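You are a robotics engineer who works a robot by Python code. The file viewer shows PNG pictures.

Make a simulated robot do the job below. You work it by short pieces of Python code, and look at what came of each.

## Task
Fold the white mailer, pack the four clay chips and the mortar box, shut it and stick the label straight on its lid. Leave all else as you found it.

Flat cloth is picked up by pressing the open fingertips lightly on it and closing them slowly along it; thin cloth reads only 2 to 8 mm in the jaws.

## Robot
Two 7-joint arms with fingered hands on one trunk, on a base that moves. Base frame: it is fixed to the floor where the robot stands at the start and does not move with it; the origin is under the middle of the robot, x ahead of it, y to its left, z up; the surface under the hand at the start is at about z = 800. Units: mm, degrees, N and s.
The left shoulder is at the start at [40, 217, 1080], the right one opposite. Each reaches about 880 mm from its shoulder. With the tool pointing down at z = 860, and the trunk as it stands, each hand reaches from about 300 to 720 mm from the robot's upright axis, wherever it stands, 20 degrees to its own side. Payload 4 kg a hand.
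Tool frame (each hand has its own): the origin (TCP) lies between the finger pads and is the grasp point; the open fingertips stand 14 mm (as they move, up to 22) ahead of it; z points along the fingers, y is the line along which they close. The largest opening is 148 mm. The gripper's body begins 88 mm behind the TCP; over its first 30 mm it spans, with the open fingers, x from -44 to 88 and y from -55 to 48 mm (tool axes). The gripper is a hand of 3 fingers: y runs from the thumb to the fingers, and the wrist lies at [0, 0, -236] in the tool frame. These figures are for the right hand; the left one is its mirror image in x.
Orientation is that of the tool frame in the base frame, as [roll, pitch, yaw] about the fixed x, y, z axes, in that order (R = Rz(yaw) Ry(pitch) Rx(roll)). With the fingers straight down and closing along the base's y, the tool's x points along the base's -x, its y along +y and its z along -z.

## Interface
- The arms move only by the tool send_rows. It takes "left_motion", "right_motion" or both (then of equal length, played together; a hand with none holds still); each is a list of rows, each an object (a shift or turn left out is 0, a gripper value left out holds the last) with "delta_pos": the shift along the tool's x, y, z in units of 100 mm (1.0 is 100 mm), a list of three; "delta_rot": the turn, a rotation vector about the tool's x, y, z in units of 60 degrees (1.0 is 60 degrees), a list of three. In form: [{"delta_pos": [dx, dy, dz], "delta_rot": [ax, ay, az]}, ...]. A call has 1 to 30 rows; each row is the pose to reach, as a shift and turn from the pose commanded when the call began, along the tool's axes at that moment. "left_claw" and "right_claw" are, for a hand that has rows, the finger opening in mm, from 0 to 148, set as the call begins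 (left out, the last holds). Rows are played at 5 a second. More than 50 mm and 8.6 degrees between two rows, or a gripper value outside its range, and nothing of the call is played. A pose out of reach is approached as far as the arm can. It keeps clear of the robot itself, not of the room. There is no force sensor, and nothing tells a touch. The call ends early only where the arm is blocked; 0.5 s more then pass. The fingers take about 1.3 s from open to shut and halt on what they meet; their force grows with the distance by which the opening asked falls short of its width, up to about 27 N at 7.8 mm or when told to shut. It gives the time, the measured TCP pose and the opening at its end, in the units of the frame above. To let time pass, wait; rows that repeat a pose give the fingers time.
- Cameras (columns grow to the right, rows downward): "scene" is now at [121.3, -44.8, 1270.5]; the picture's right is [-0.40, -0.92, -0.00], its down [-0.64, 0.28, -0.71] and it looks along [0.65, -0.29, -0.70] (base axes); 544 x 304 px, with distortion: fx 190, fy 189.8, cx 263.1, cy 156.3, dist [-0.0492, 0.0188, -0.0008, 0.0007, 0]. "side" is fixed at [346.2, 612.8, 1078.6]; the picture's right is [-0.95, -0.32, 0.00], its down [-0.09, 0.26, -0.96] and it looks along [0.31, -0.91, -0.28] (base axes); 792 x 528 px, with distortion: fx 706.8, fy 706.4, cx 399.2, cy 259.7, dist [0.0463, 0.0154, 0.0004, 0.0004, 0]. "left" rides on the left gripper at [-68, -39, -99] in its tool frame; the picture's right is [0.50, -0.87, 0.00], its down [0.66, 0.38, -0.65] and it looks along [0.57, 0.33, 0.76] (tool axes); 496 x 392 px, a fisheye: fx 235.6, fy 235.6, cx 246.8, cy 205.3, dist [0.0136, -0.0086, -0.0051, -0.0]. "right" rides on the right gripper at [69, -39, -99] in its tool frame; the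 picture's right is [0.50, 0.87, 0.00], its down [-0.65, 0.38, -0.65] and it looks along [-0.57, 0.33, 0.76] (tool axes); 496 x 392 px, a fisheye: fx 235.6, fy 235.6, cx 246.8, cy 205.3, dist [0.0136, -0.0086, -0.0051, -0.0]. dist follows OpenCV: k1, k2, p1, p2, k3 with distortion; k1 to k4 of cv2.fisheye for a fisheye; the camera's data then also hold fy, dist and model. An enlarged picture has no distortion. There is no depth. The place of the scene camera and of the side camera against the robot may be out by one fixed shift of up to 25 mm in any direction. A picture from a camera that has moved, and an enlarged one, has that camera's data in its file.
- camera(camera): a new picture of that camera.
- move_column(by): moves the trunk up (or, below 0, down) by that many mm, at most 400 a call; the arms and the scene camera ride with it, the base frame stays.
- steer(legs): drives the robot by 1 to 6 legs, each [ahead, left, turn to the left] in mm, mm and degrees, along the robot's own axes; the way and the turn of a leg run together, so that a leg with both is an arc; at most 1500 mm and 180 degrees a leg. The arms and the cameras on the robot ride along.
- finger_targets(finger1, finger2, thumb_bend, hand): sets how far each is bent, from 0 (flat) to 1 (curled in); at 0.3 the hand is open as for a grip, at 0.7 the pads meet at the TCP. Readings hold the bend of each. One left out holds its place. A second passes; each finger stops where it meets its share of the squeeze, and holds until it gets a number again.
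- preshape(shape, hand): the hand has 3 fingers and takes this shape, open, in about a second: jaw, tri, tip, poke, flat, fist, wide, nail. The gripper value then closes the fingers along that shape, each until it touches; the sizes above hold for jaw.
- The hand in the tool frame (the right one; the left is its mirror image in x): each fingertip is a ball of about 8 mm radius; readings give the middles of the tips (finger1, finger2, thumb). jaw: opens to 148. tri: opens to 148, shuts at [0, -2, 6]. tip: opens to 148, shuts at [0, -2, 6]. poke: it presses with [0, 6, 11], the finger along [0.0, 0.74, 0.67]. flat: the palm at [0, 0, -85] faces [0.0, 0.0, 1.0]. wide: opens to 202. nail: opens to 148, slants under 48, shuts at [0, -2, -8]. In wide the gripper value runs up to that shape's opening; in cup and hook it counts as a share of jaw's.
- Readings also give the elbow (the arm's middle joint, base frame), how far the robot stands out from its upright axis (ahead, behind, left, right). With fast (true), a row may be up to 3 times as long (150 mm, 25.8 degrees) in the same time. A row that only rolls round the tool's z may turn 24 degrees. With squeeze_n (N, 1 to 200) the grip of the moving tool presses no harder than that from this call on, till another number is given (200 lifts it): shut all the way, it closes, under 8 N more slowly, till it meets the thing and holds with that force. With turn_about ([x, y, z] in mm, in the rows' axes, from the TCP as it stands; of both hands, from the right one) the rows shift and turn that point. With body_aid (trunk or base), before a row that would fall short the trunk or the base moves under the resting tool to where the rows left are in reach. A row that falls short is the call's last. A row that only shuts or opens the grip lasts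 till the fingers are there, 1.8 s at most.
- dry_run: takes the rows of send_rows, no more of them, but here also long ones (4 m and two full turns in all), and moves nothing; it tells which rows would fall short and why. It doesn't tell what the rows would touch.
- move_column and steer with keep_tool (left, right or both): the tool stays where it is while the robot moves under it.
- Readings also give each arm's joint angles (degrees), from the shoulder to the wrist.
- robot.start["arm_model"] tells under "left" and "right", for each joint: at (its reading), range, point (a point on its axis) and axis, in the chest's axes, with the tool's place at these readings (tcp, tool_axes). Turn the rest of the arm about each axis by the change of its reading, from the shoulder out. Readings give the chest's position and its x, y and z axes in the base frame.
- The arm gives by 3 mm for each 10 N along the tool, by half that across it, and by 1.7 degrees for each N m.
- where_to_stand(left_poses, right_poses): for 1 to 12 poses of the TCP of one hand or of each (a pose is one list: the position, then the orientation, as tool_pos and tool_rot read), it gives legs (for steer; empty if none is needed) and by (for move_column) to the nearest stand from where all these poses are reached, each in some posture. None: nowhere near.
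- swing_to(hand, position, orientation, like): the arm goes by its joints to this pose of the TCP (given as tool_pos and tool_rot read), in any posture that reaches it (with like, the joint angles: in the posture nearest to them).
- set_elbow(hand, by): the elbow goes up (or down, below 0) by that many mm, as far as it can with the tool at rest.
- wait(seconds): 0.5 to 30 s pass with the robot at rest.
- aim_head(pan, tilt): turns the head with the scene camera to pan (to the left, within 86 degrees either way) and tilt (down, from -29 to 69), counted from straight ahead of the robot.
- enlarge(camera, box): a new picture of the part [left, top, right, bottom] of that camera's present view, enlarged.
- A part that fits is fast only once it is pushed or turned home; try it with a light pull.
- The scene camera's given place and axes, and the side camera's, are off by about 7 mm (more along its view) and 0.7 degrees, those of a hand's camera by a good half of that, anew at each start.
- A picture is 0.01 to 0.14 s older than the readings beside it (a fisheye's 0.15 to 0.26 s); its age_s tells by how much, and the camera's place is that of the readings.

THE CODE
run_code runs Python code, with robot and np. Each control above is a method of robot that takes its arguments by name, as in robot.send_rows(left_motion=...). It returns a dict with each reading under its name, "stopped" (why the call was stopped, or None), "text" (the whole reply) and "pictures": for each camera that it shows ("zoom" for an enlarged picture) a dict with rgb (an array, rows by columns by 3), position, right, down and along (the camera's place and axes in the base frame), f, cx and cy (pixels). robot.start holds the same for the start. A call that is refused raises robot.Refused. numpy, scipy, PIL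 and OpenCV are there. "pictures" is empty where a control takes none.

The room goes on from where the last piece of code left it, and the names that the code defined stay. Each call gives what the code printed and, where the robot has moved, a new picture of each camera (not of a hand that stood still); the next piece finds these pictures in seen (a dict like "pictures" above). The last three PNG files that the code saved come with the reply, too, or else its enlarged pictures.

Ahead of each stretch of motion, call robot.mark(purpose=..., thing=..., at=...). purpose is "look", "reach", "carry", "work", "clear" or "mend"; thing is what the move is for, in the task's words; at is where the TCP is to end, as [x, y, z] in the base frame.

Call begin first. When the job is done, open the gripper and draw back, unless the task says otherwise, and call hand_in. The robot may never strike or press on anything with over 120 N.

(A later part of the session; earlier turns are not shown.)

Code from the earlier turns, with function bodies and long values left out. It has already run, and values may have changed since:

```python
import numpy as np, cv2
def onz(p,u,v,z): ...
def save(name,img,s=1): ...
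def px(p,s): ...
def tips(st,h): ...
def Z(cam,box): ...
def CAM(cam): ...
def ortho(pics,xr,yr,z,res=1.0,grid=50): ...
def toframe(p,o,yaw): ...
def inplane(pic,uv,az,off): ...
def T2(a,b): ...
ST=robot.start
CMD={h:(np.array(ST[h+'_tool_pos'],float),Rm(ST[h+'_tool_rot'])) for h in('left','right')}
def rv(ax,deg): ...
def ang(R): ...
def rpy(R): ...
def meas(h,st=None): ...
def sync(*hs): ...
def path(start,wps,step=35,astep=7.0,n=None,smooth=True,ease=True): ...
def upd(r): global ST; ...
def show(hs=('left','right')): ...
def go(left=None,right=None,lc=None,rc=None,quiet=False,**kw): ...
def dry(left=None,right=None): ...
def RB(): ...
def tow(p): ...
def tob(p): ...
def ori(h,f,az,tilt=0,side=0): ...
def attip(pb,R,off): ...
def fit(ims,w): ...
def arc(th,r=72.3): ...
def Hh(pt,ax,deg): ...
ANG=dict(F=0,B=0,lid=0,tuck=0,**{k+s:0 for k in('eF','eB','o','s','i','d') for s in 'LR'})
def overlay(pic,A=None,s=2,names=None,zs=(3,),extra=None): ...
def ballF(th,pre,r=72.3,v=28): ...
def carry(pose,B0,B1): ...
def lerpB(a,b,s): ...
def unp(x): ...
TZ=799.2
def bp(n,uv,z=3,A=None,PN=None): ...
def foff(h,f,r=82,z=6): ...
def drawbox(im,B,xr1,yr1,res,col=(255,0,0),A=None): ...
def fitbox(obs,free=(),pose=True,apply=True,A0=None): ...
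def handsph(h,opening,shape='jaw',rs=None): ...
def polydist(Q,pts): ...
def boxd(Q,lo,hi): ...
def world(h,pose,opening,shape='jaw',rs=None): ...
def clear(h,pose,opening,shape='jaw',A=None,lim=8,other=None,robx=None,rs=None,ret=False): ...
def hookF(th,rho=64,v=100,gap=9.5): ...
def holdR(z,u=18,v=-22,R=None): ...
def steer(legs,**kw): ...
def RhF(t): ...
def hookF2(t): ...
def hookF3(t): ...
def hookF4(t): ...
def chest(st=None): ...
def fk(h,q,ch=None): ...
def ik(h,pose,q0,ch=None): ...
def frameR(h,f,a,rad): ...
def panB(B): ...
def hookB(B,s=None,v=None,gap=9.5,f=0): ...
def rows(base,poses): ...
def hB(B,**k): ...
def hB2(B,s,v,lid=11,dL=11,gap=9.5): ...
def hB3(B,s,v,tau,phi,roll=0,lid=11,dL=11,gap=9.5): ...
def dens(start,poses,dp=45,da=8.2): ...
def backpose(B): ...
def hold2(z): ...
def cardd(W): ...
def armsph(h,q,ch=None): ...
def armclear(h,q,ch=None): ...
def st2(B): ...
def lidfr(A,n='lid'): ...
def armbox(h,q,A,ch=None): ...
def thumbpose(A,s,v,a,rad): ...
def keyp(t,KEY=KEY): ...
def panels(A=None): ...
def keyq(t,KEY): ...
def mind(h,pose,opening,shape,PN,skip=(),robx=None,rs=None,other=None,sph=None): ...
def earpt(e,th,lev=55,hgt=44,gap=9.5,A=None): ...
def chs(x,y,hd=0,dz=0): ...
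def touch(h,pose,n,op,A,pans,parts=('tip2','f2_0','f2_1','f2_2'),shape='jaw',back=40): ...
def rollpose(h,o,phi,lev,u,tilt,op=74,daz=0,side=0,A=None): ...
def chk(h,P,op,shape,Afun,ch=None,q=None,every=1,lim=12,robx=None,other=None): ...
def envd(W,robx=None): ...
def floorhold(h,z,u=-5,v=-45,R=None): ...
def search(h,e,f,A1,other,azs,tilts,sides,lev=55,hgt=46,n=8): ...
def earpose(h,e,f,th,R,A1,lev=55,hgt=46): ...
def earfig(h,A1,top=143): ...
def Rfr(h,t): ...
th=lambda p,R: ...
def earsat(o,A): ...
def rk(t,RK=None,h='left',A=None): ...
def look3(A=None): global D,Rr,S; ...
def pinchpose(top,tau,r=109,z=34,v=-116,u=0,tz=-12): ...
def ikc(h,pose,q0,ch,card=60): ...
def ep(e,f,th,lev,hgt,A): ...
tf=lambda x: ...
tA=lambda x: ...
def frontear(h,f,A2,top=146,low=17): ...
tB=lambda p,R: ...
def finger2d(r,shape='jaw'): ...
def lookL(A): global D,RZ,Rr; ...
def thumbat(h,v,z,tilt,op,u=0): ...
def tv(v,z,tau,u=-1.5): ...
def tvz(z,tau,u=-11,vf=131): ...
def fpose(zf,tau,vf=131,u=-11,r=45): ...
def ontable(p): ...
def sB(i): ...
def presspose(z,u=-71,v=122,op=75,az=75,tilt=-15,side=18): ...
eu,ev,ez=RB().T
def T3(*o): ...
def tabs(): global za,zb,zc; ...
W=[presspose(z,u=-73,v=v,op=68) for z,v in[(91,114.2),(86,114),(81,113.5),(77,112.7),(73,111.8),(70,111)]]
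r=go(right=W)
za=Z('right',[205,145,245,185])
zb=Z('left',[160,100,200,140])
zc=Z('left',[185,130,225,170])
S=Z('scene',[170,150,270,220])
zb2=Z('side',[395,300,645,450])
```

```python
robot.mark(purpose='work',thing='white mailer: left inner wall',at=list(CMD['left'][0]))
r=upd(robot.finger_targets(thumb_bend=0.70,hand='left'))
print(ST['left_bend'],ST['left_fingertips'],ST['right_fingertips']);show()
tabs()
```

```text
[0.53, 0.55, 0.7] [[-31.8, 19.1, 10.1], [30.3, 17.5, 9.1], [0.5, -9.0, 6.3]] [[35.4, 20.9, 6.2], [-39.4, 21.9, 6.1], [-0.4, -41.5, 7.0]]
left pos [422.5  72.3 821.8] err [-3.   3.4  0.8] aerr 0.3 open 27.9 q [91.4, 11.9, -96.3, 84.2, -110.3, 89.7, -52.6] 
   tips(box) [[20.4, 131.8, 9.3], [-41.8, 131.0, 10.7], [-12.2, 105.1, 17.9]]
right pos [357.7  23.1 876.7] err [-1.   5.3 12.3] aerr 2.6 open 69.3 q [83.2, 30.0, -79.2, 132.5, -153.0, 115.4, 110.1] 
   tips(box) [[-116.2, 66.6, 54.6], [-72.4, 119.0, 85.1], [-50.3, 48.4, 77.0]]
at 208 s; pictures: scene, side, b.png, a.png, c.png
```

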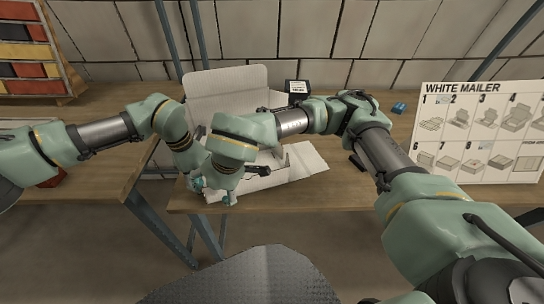

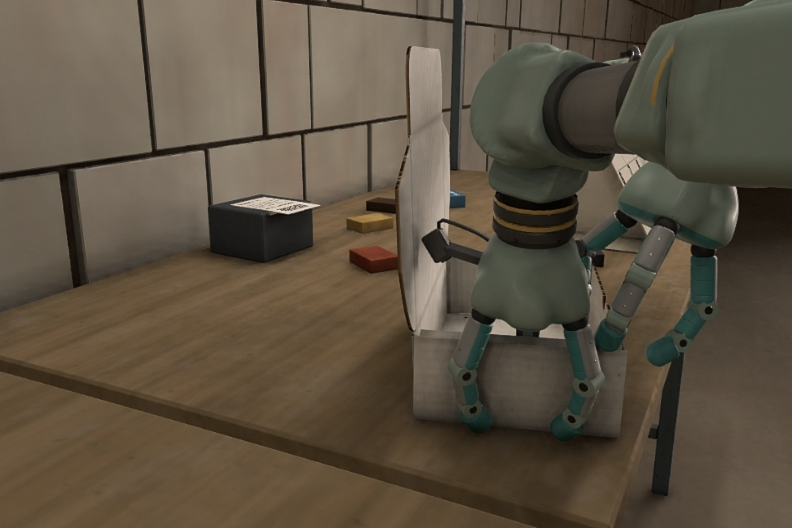

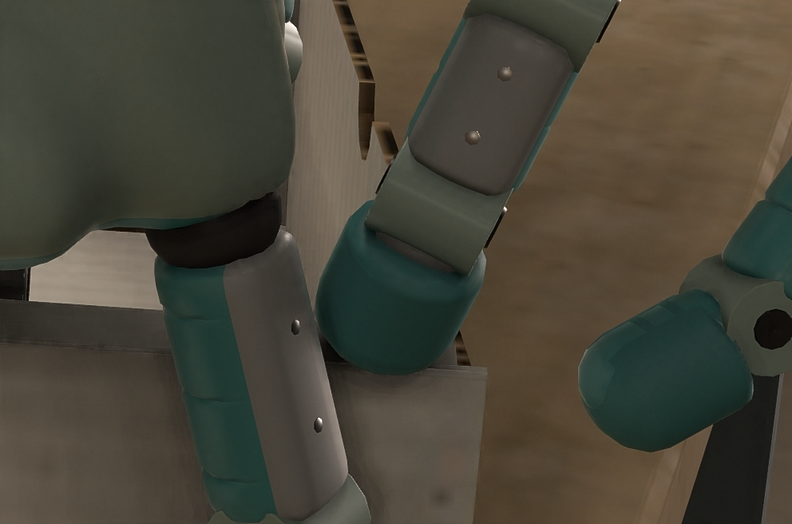

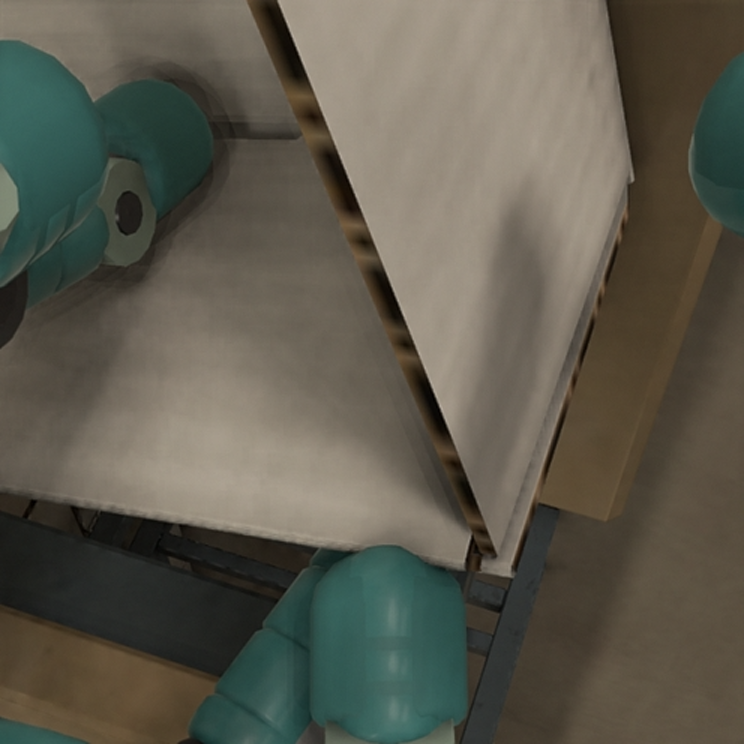

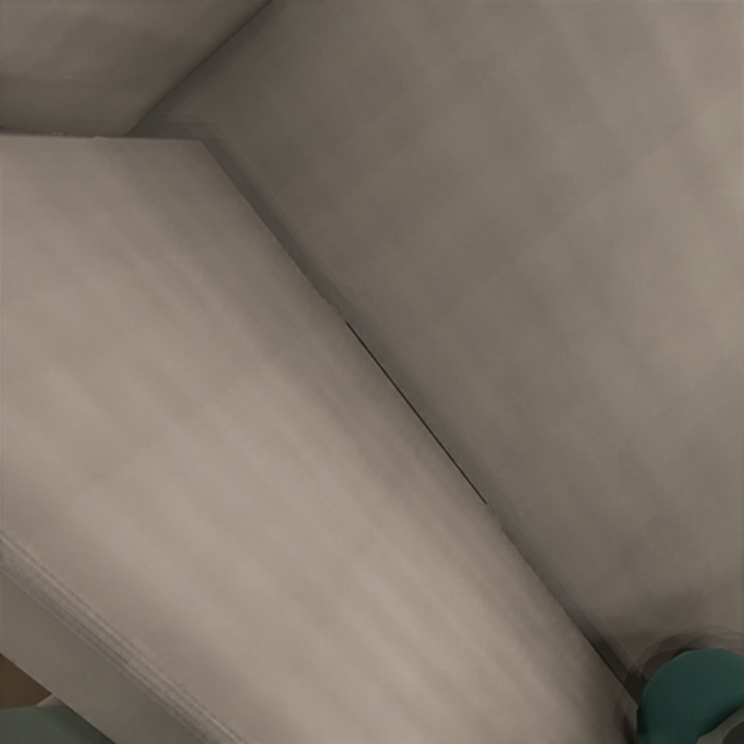

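```python
robot.mark(purpose='work',thing='white mailer: left inner wall',at=list(CMD['left'][0]))
r=upd(robot.finger_targets(finger1=0.52,finger2=0.53,thumb_bend=0.74,hand='left'))
print(ST['left_bend'],ST['left_fingertips'],ST['right_fingertips']);show()
tabs()
```

```text
[0.51, 0.52, 0.79] [[-34.7, 23.3, 11.1], [32.1, 20.5, 9.8], [0.5, -0.2, 2.2]] [[35.4, 20.9, 6.2], [-37.5, 22.2, 6.0], [-0.4, -41.5, 7.0]]
left pos [422.9  67.8 823.3] err [-2.6 -1.1  2.3] aerr 0.4 open 26.8 q [91.5, 11.6, -96.3, 84.4, -110.4, 89.6, -52.1] 
   tips(box) [[23.1, 131.3, 9.3], [-43.7, 129.3, 10.8], [-12.3, 110.0, 22.0]]
right pos [359.7  23.4 877.1] err [ 1.   5.6 12.7] aerr 2.7 open 69.2 q [83.2, 29.8, -79.2, 132.4, -153.2, 115.4, 110.2] 
   tips(box) [[-114.2, 66.7, 55.0], [-71.7, 117.9, 84.9], [-48.3, 48.4, 77.3]]
at 210 s; pictures: scene, left, side, b.png, a.png, c.png
```

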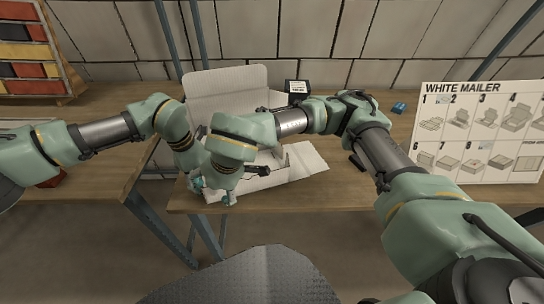

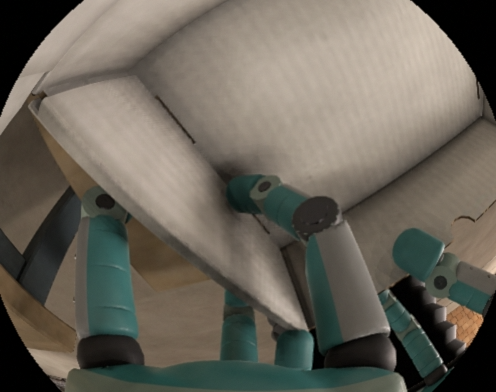

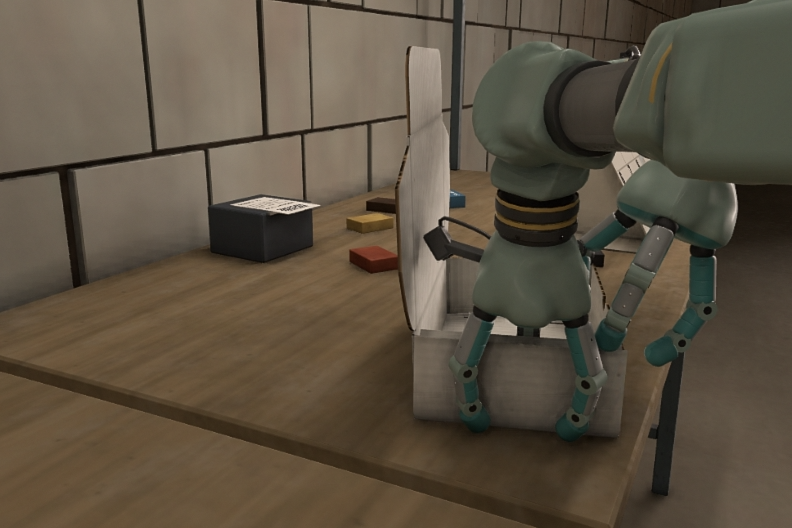

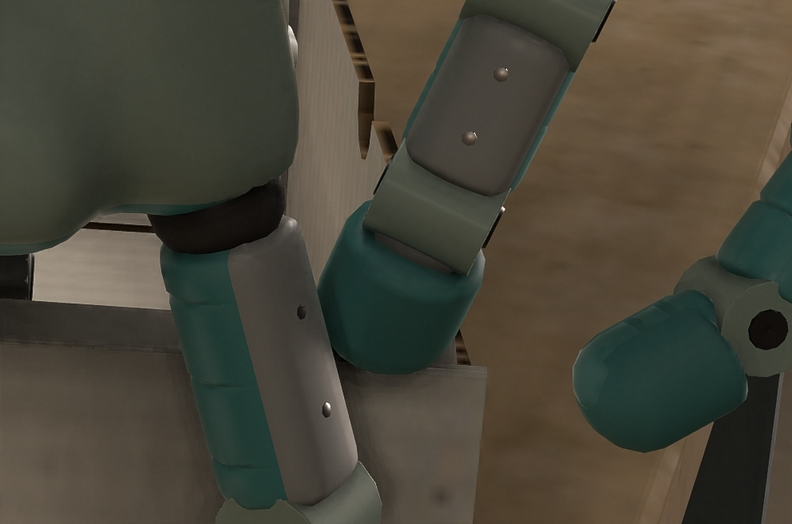

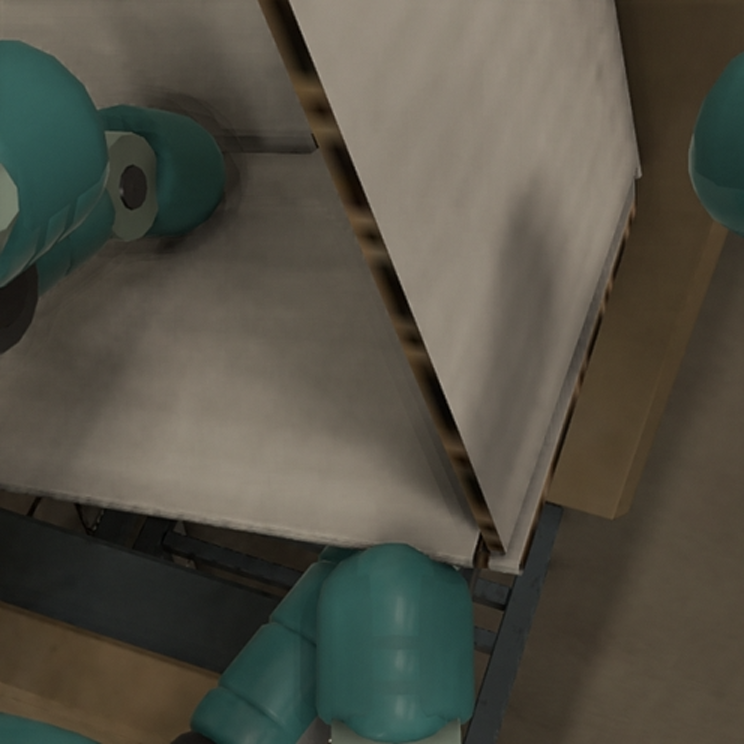

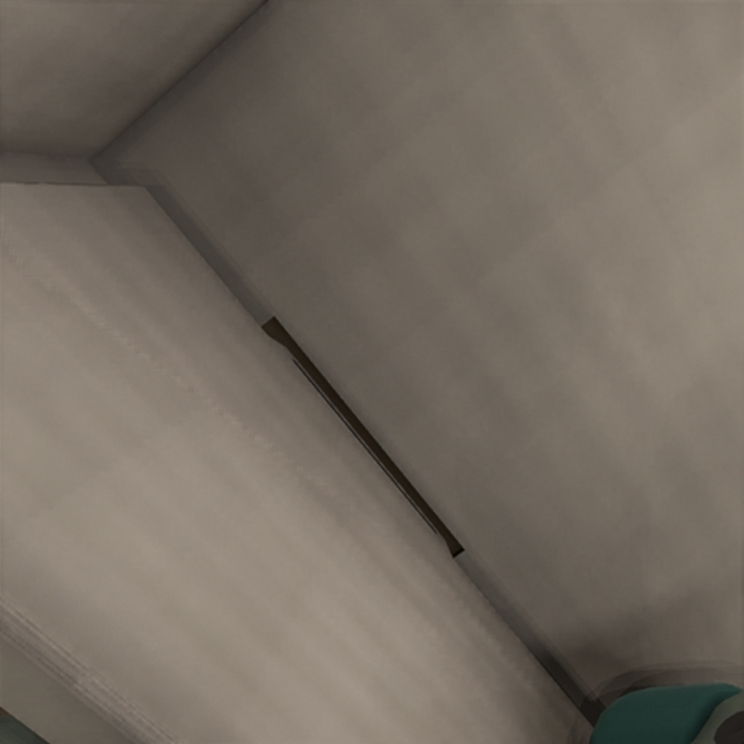

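```python
zb0=Z('side',[395,310,455,360])
W=[presspose(z,u=-73,v=v,op=68) for z,v in[(67,111),(64.5,110.8),(62,110.5)]]
robot.mark(purpose='work',thing='white mailer: top of the left wall',at=list(W[-1][0]))
r=go(right=W);print(ST['right_fingertips'],ST['right_bend']);show(['left'])
tabs()
zb1=Z('side',[395,310,455,360]);save('a.png',np.hstack([zb0['rgb'][100:400,150:600],zb1['rgb'][100:400,150:600]]),1.5)
```

```text
t 210.8
right pos [358.4  24.2 875.3] err [-0.4  6.9 18.9] aerr 4.1 open 69.5 q [82.0, 30.7, -78.9, 133.0, -154.0, 114.1, 110.4] 
   tips(box) [[-115.1, 67.9, 52.7], [-73.1, 119.0, 86.1], [-49.3, 49.6, 75.2]]
[[35.4, 20.9, 6.2], [-38.6, 22.0, 4.3], [-0.4, -41.5, 7.0]] [0.52, 0.5, 0.52]
left pos [422.6  67.9 823.4] err [-2.9 -1.   2.4] aerr 0.4 open 27.1 q [91.4, 11.5, -96.3, 84.1, -110.4, 89.6, -52.4] 
   tips(box) [[22.8, 131.4, 9.4], [-46.1, 129.4, 9.5], [-12.6, 109.1, 22.2]]
at 211 s; pictures: scene, side, b.png, c.png, a.png
```

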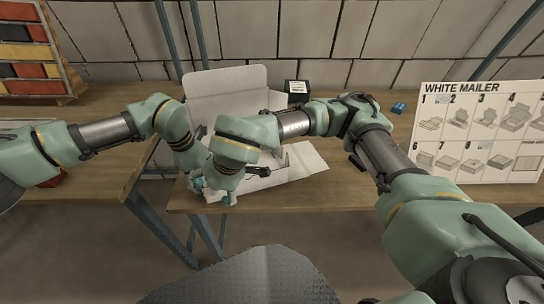

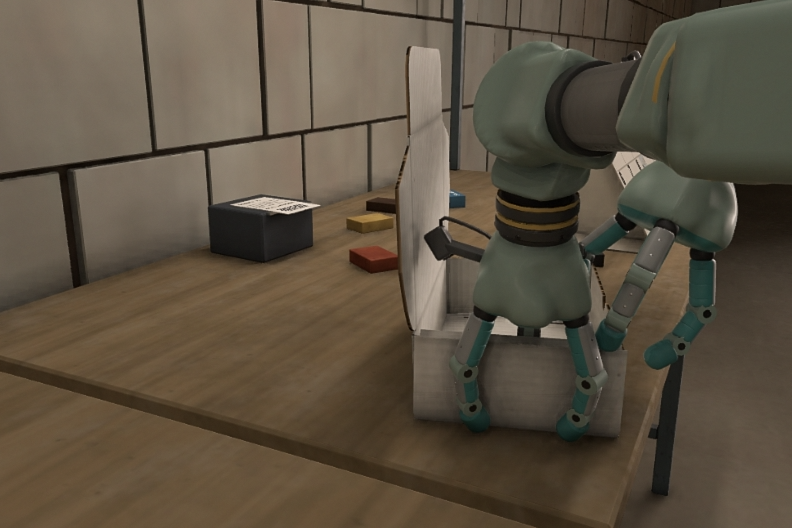

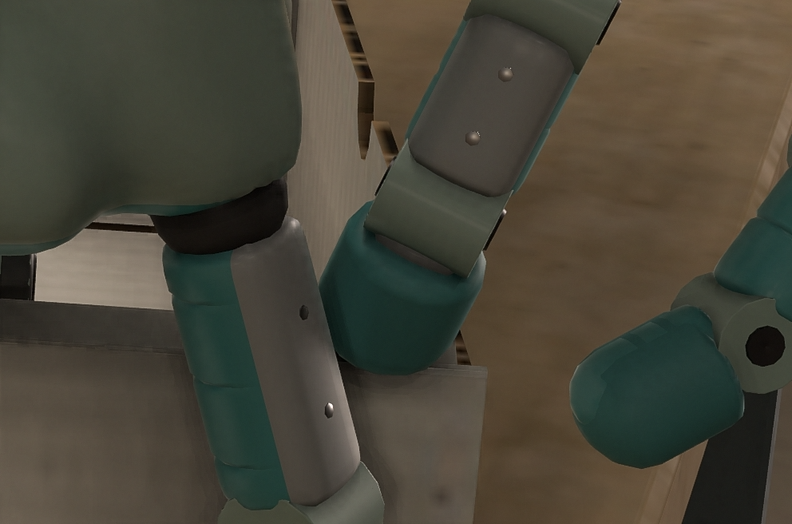

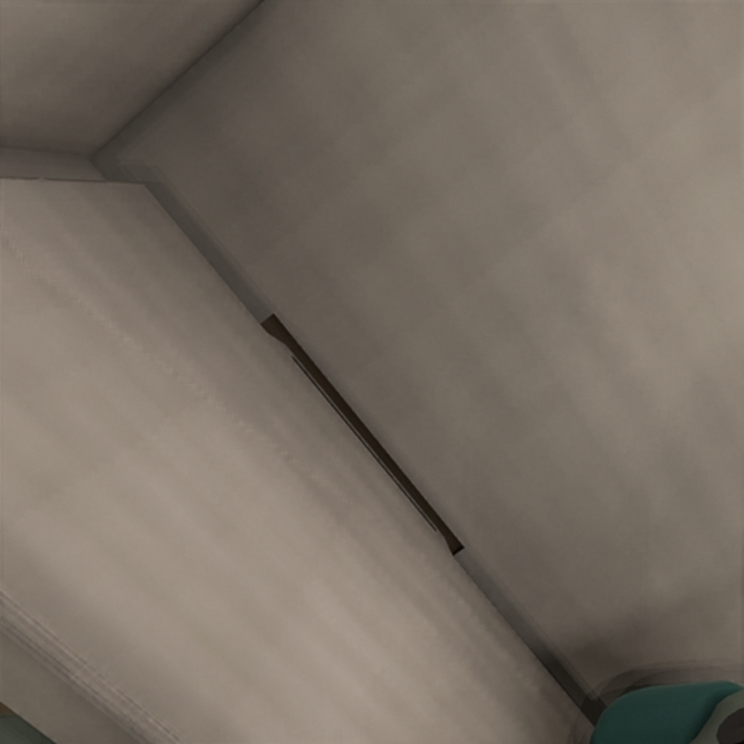

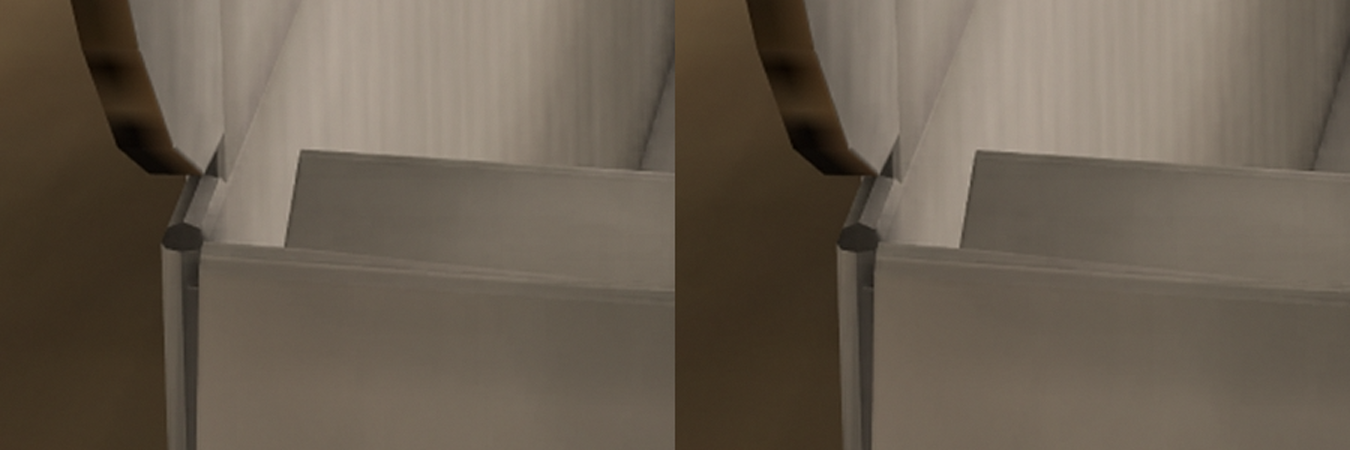

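```python
za=Z('right',[222,140,252,170]);save('a.png',za,1.5)
zb=Z('right',[235,205,285,255]);save('b.png',zb,1.5)
zc=Z('left',[245,190,305,250]);zd=Z('left',[265,290,325,350]);save('c.png',np.hstack([zc['rgb'],zd['rgb']]),1.4)
```

```text
at 211 s; pictures: a.png, b.png, c.png
```

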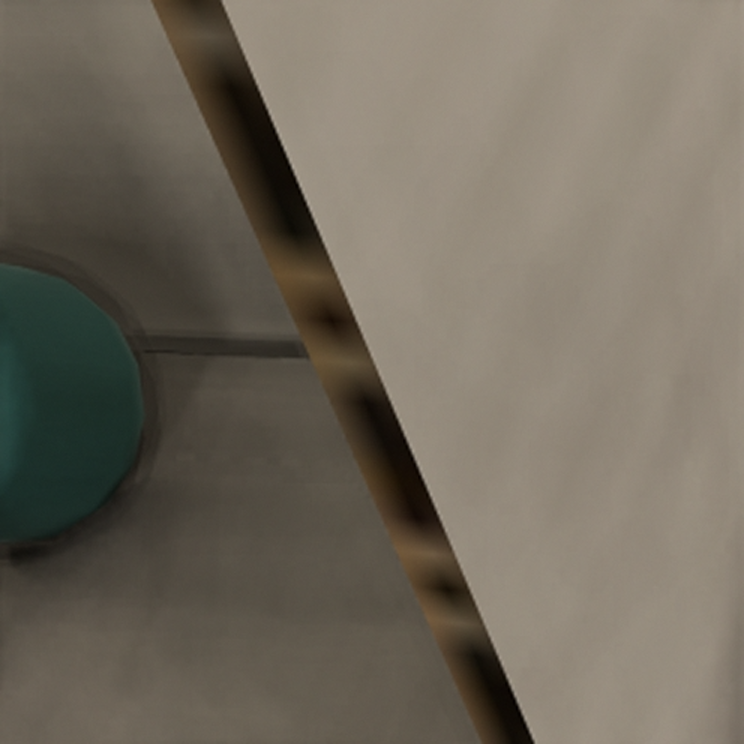

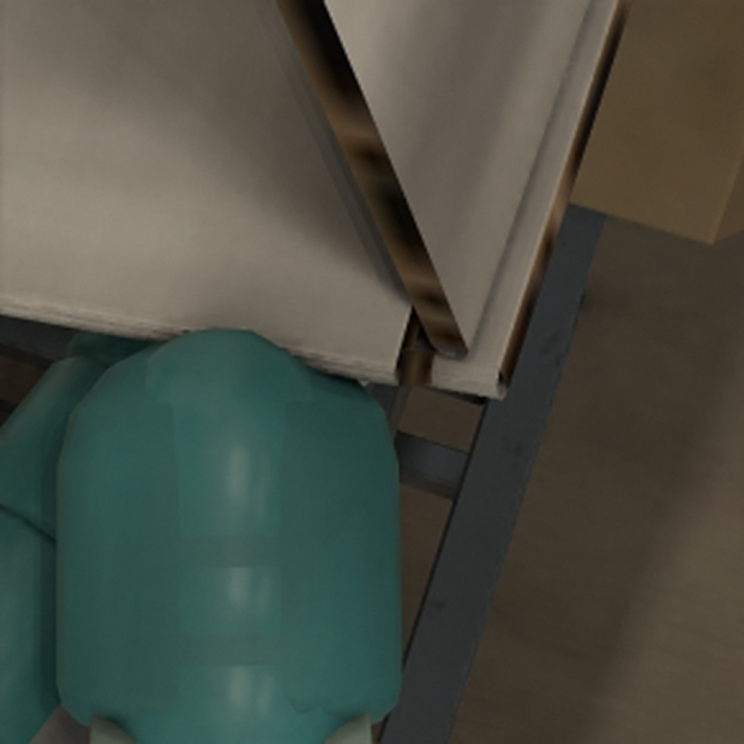

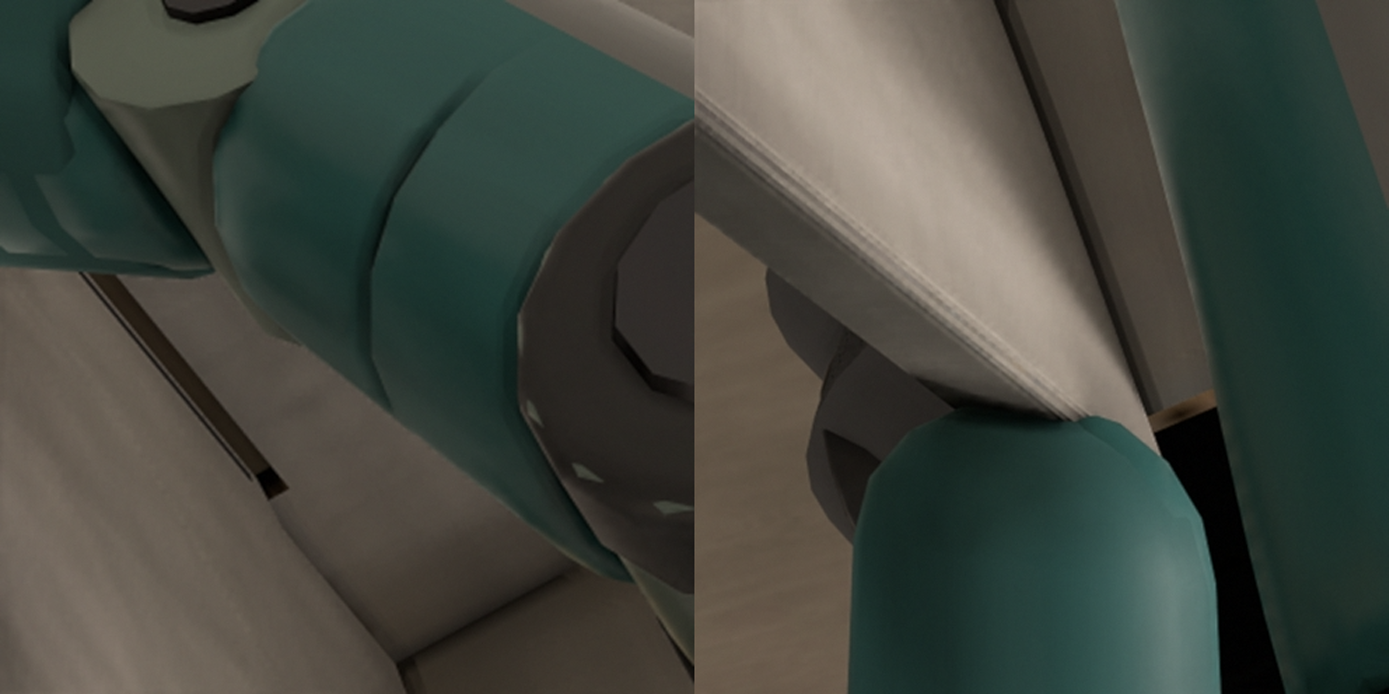

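```python
ze=Z('left',[252,218,282,248]);save('a.png',ze,2)
for p in [(288,490),(270,498),(272,468),(255,478),(252,477),(400,662),(570,572)]: print(p,tob(onz(zc,*px(p,1.4),TZ+3)).round(1))
print(tob(zc['position']))
```

```text
(288, 490) [-65.9 113.2   3. ]
(270, 498) [-65.7 114.5   3. ]
(272, 468) [-63.4 113.1   3. ]
(255, 478) [-63.5 114.5   3. ]
(252, 477) [-63.3 114.6   3. ]
(400, 662) [-85.9 114.4   3. ]
(570, 572) [-85.7 100.7   3. ]
[ 54.   83.4 128.6]
at 211 s; pictures: a.png
```

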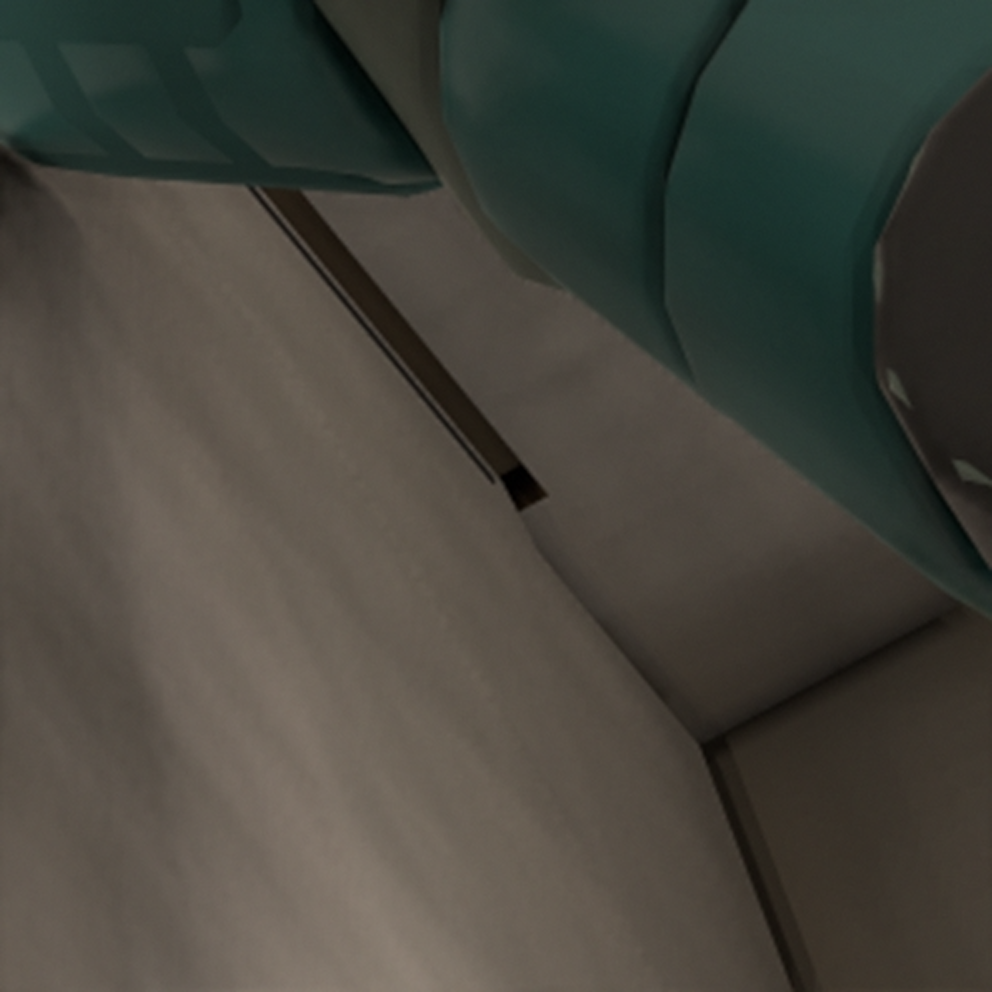

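```python
robot.mark(purpose='work',thing='white mailer: left inner wall',at=list(CMD['left'][0]))
r=upd(robot.finger_targets(finger1=0.42,finger2=0.42,hand='left'))
print(ST['left_bend'],ST['left_fingertips'],ST['right_fingertips']);show()
def tabs2():
    global za,zb,zc
    zb=Z('side',[395,310,455,360]);save('b.png',zb)
    za=Z('left',[245,205,295,255]);save('a.png',za,1.3)
    zc=Z('left',[140,70,230,160]);save('c.png',zc,1.5)
tabs2()
```

```text
[0.42, 0.49, 0.7] [[-48.3, 32.7, 9.9], [38.3, 22.2, 11.0], [-0.6, 2.6, 3.6]] [[35.4, 20.9, 6.2], [-37.8, 21.9, 6.4], [-0.4, -41.5, 7.0]]
left pos [424.9  70.3 824.9] err [-0.6  1.4  3.9] aerr 0.4 open 42.1 q [91.5, 11.6, -96.3, 83.8, -110.3, 89.8, -52.6] 
   tips(box) [[39.1, 142.8, 10.5], [-47.6, 133.1, 10.9], [-8.9, 114.7, 21.7]]
right pos [358.2  24.3 875. ] err [-0.6  7.  18.6] aerr 4.1 open 68.6 q [82.0, 30.6, -79.0, 132.9, -154.1, 114.1, 110.3] 
   tips(box) [[-115.2, 67.9, 52.3], [-73.0, 119.0, 83.5], [-49.4, 49.8, 75.1]]
at 212 s; pictures: scene, left, side, b.png, a.png, c.png
```

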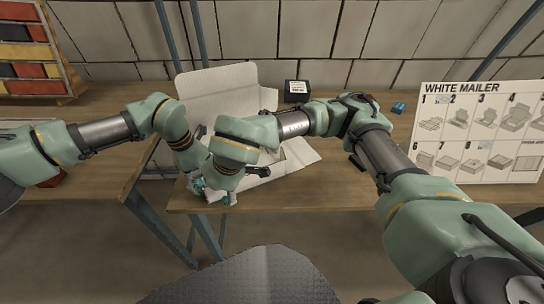

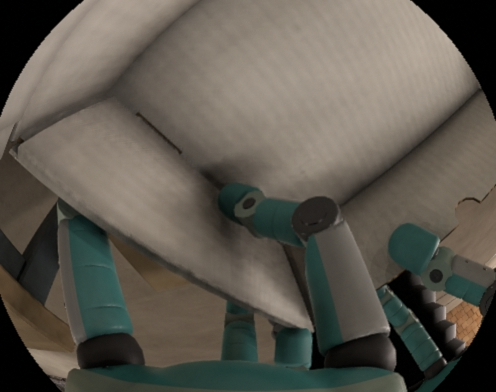

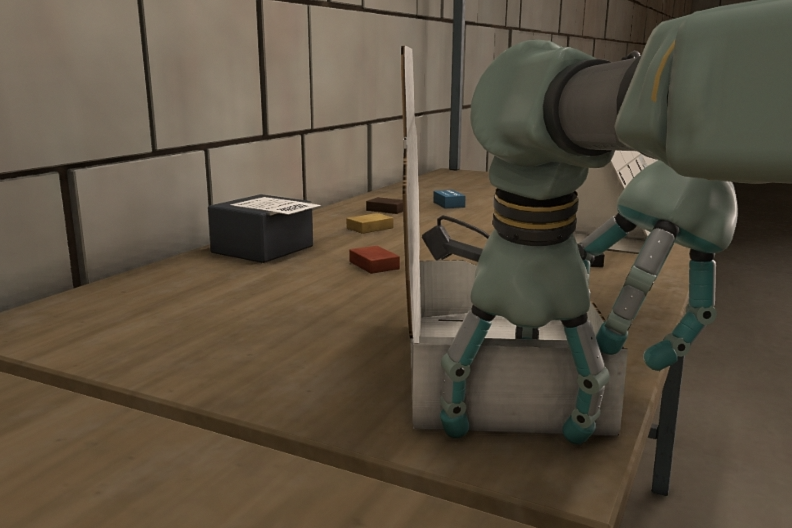

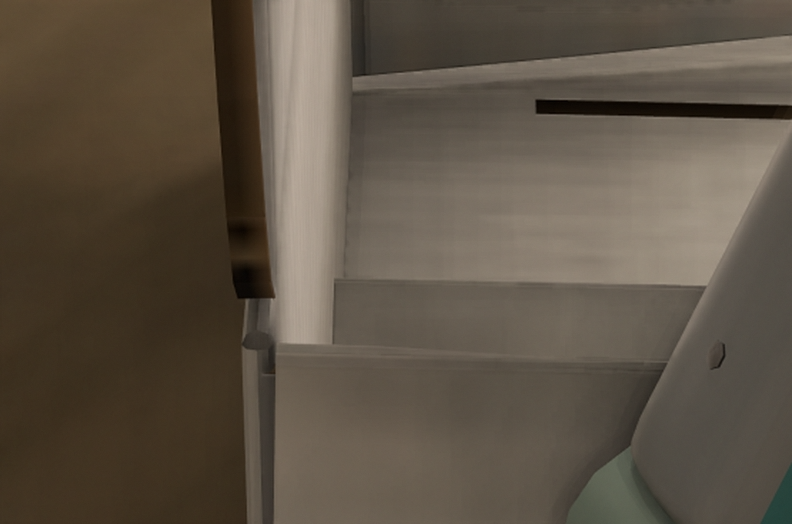

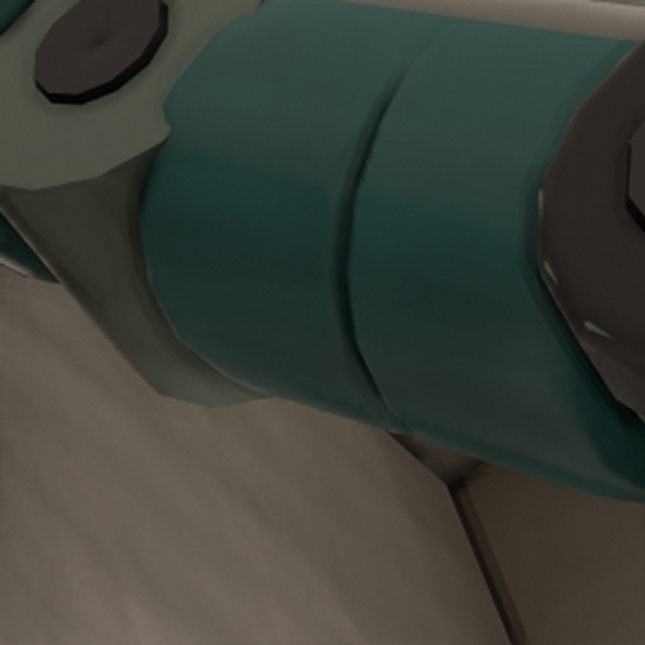

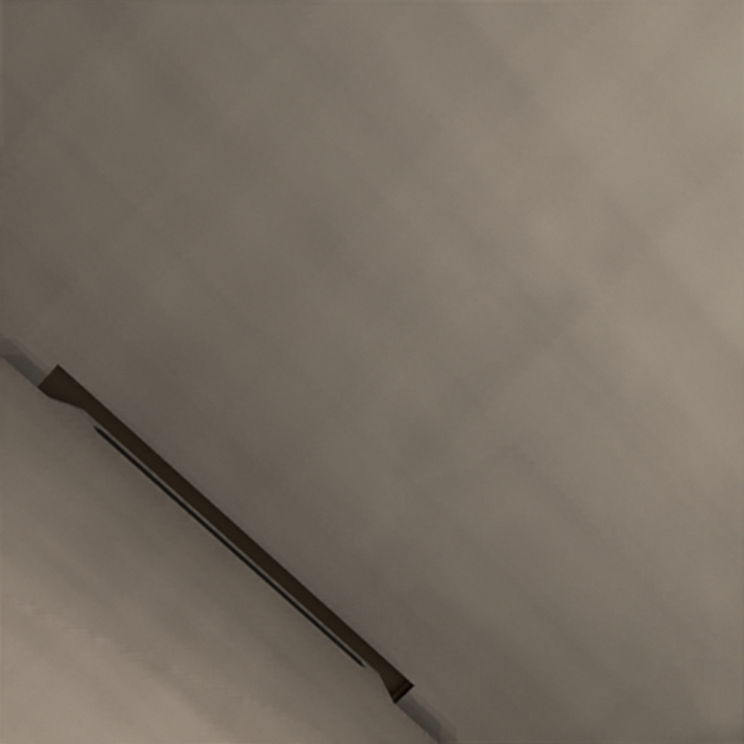

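```python
robot.mark(purpose='work',thing='white mailer: left inner wall',at=list(CMD['left'][0]))
r=go(left=[(CMD['left'][0]+1.5*ez,CMD['left'][1])]*2,squeeze_n=7)
print(ST['left_bend'],ST['left_fingertips'],ST['right_fingertips']);show(['right'])
def tabs2():
    global za,zb,zc
    zb=Z('side',[395,310,455,360]);save('b.png',zb)
    zc=Z('left',[110,85,200,175]);save('c.png',zc,1.5)
tabs2()
```

```text
t 213.2
left pos [422.9  69.1 823.5] err [-2.6  0.2  1. ] aerr 0.2 open 48.5 q [91.5, 11.7, -96.2, 83.9, -110.1, 89.7, -52.9] 
   tips(box) [[37.3, 140.7, 8.2], [-58.2, 140.5, 9.8], [-12.1, 103.3, 21.0]]
[0.42, 0.44, 0.69] [[-48.6, 31.8, 10.8], [46.9, 30.2, 9.4], [0.3, -7.8, 4.7]] [[35.4, 20.9, 6.2], [-36.1, 20.7, 6.2], [-0.4, -41.5, 7.0]]
right pos [357.8  24.3 874.6] err [-1.   7.  18.2] aerr 3.9 open 67.9 q [82.1, 30.5, -79.1, 132.9, -154.2, 114.1, 110.4] 
   tips(box) [[-115.6, 68.0, 51.9], [-73.6, 117.0, 82.6], [-49.8, 49.8, 74.8]]
at 213 s; pictures: scene, left, side, b.png, c.png
```

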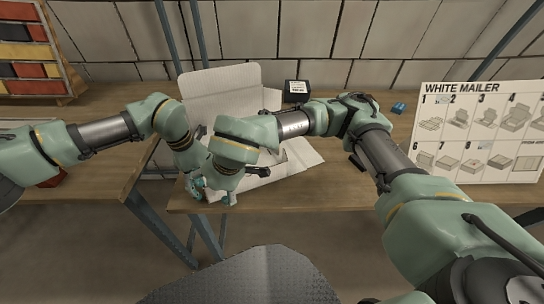

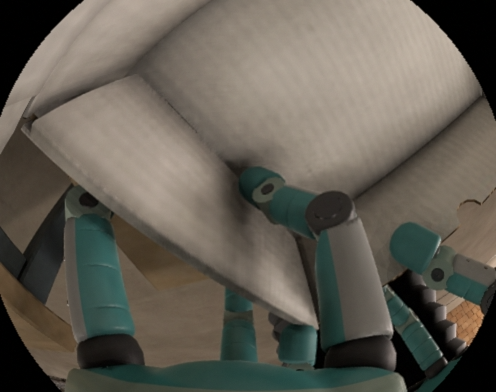

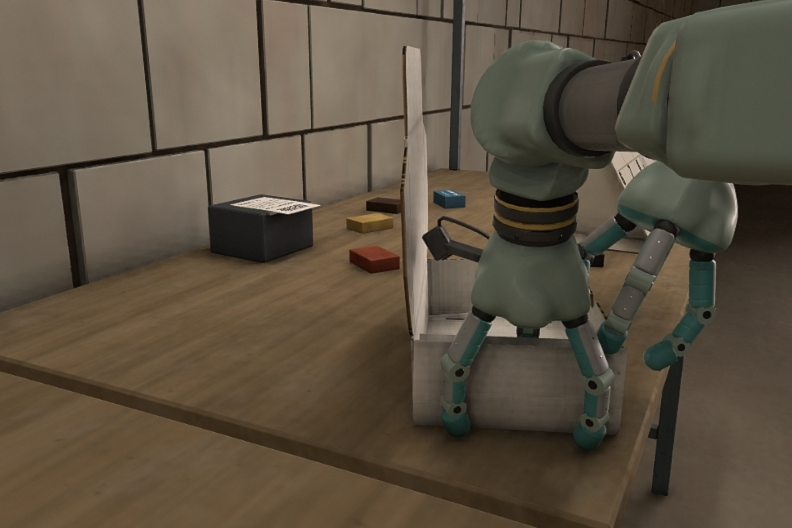

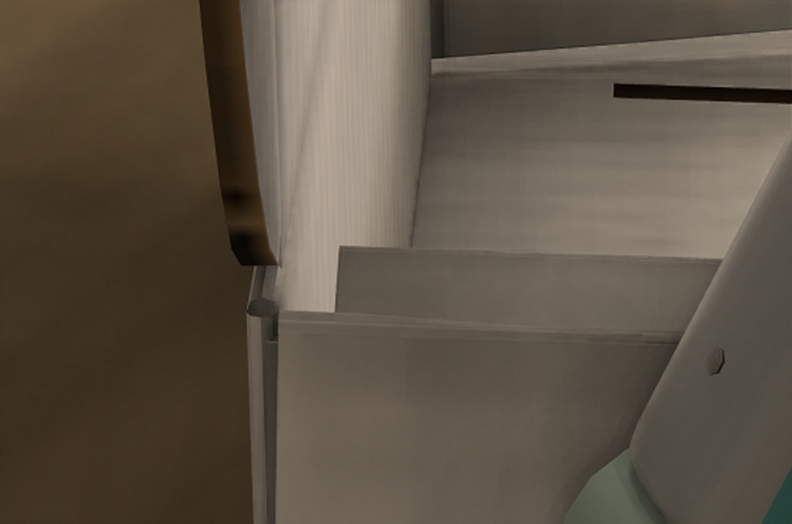

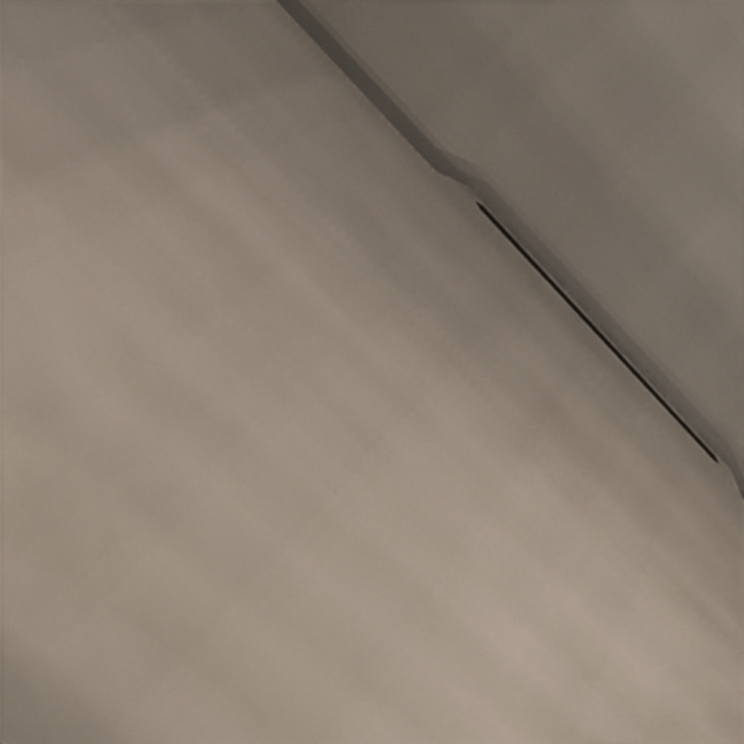

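```python
zb=Z('side',[585,315,645,375]);save('b.png',zb,1.3)
za=Z('right',[228,200,288,260]);save('a.png',za,1.5)
zc=Z('left',[265,290,335,360]);save('c.png',zc,1.5)
```

```text
at 213 s; pictures: b.png, a.png, c.png
```

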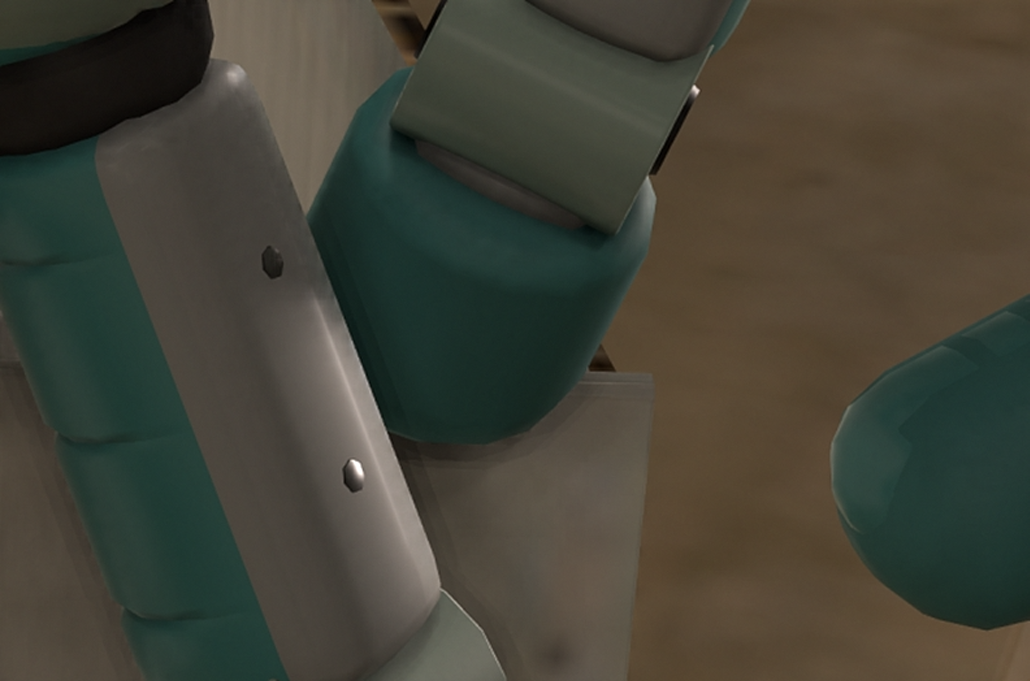

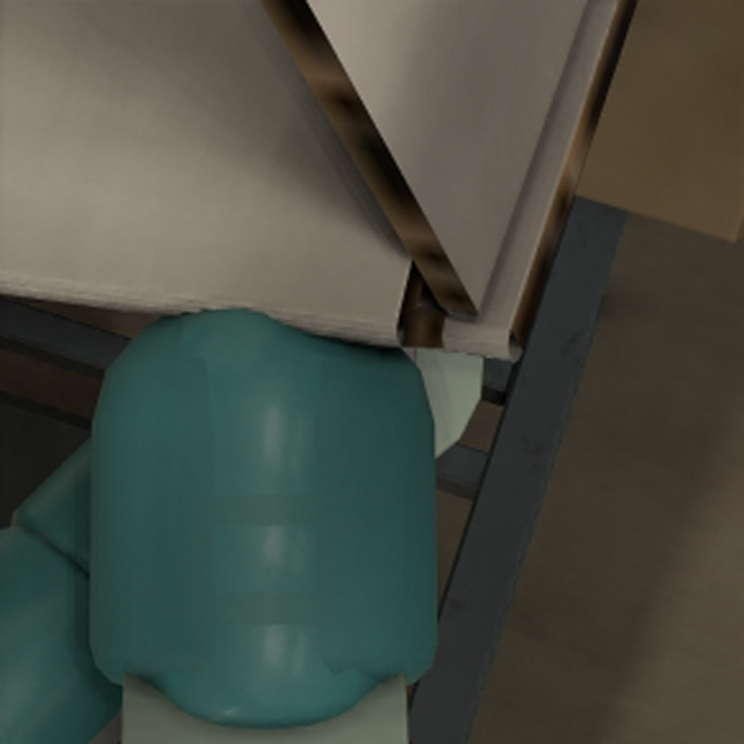

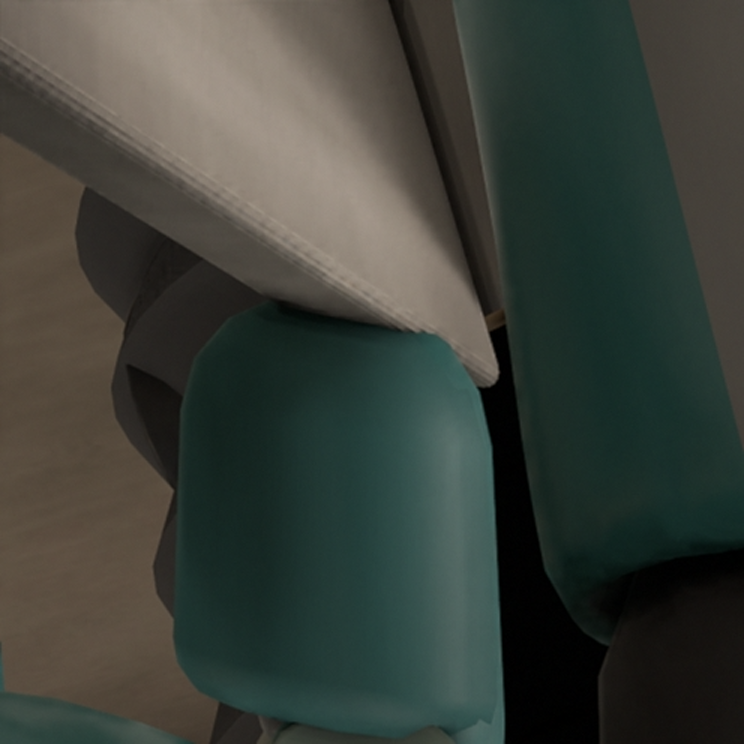

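```python
robot.mark(purpose='mend',thing='white mailer: left inner wall',at=list(CMD['left'][0]+3*ez))
go(left=[(CMD['left'][0]+3*ez,CMD['left'][1])],squeeze_n=14,quiet=True)
r=upd(robot.finger_targets(finger1=0.56,finger2=0.56,thumb_bend=0.8,hand='left'))
print(ST['left_bend'],ST['left_fingertips'])
W=[presspose(z,u=-73,v=v,op=68) for z,v in[(72,114),(83,117),(93,117),(97,112)]]
robot.mark(purpose='mend',thing='white mailer: top of the left wall',at=list(W[-1][0]))
go(right=W[:2],quiet=True)
go(right=W[2:]+W[3:],rc=72);show(['left']);print(ST['right_fingertips'],ST['left_fingertips'])
za=Z('right',[215,185,305,275]);save('a.png',overlay(za,ANG,s=1.5,names=['sL'],zs=(0,),extra=tips(ST,'right')))
zb=Z('side',[560,280,660,380]);save('b.png',overlay(zb,ANG,s=1,names=['sL'],zs=(0,),extra=tips(ST,'right')))
zc=Z('left',[250,280,360,390]);save('c.png',overlay(zc,ANG,s=1.5,names=['sL'],zs=(0,),extra=tips(ST,'right')))
```

```text
[0.46, 0.53, 0.75] [[-43.6, 26.7, 9.8], [32.5, 17.9, 8.1], [-0.2, -0.3, 1.2]]
t 217.3
right pos [359.   19.7 892. ] err [0.5 0.9 0.6] aerr 0.1 open 71.3 q [86.3, 28.9, -78.4, 131.1, -149.5, 118.3, 108.5] 
   tips(box) [[-119.1, 60.3, 69.8], [-71.2, 113.8, 97.4], [-47.9, 43.1, 93.2]]
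left pos [425.3  69.3 824.9] err [-0.2  0.4 -0.6] aerr 0.5 open 35.4 q [91.9, 11.9, -96.2, 84.5, -110.0, 90.1, -52.6] 
   tips(box) [[32.8, 136.2, 10.5], [-39.2, 129.6, 16.7], [-9.4, 111.4, 25.2]]
[[39.2, 21.8, 5.8], [-37.7, 20.8, 6.9], [-0.6, -43.9, 6.7]] [[-41.8, 27.1, 10.7], [30.1, 18.9, 6.0], [0.1, -0.2, 0.5]]
at 217 s; pictures: scene, right, left, side, a.png, b.png, c.png
```

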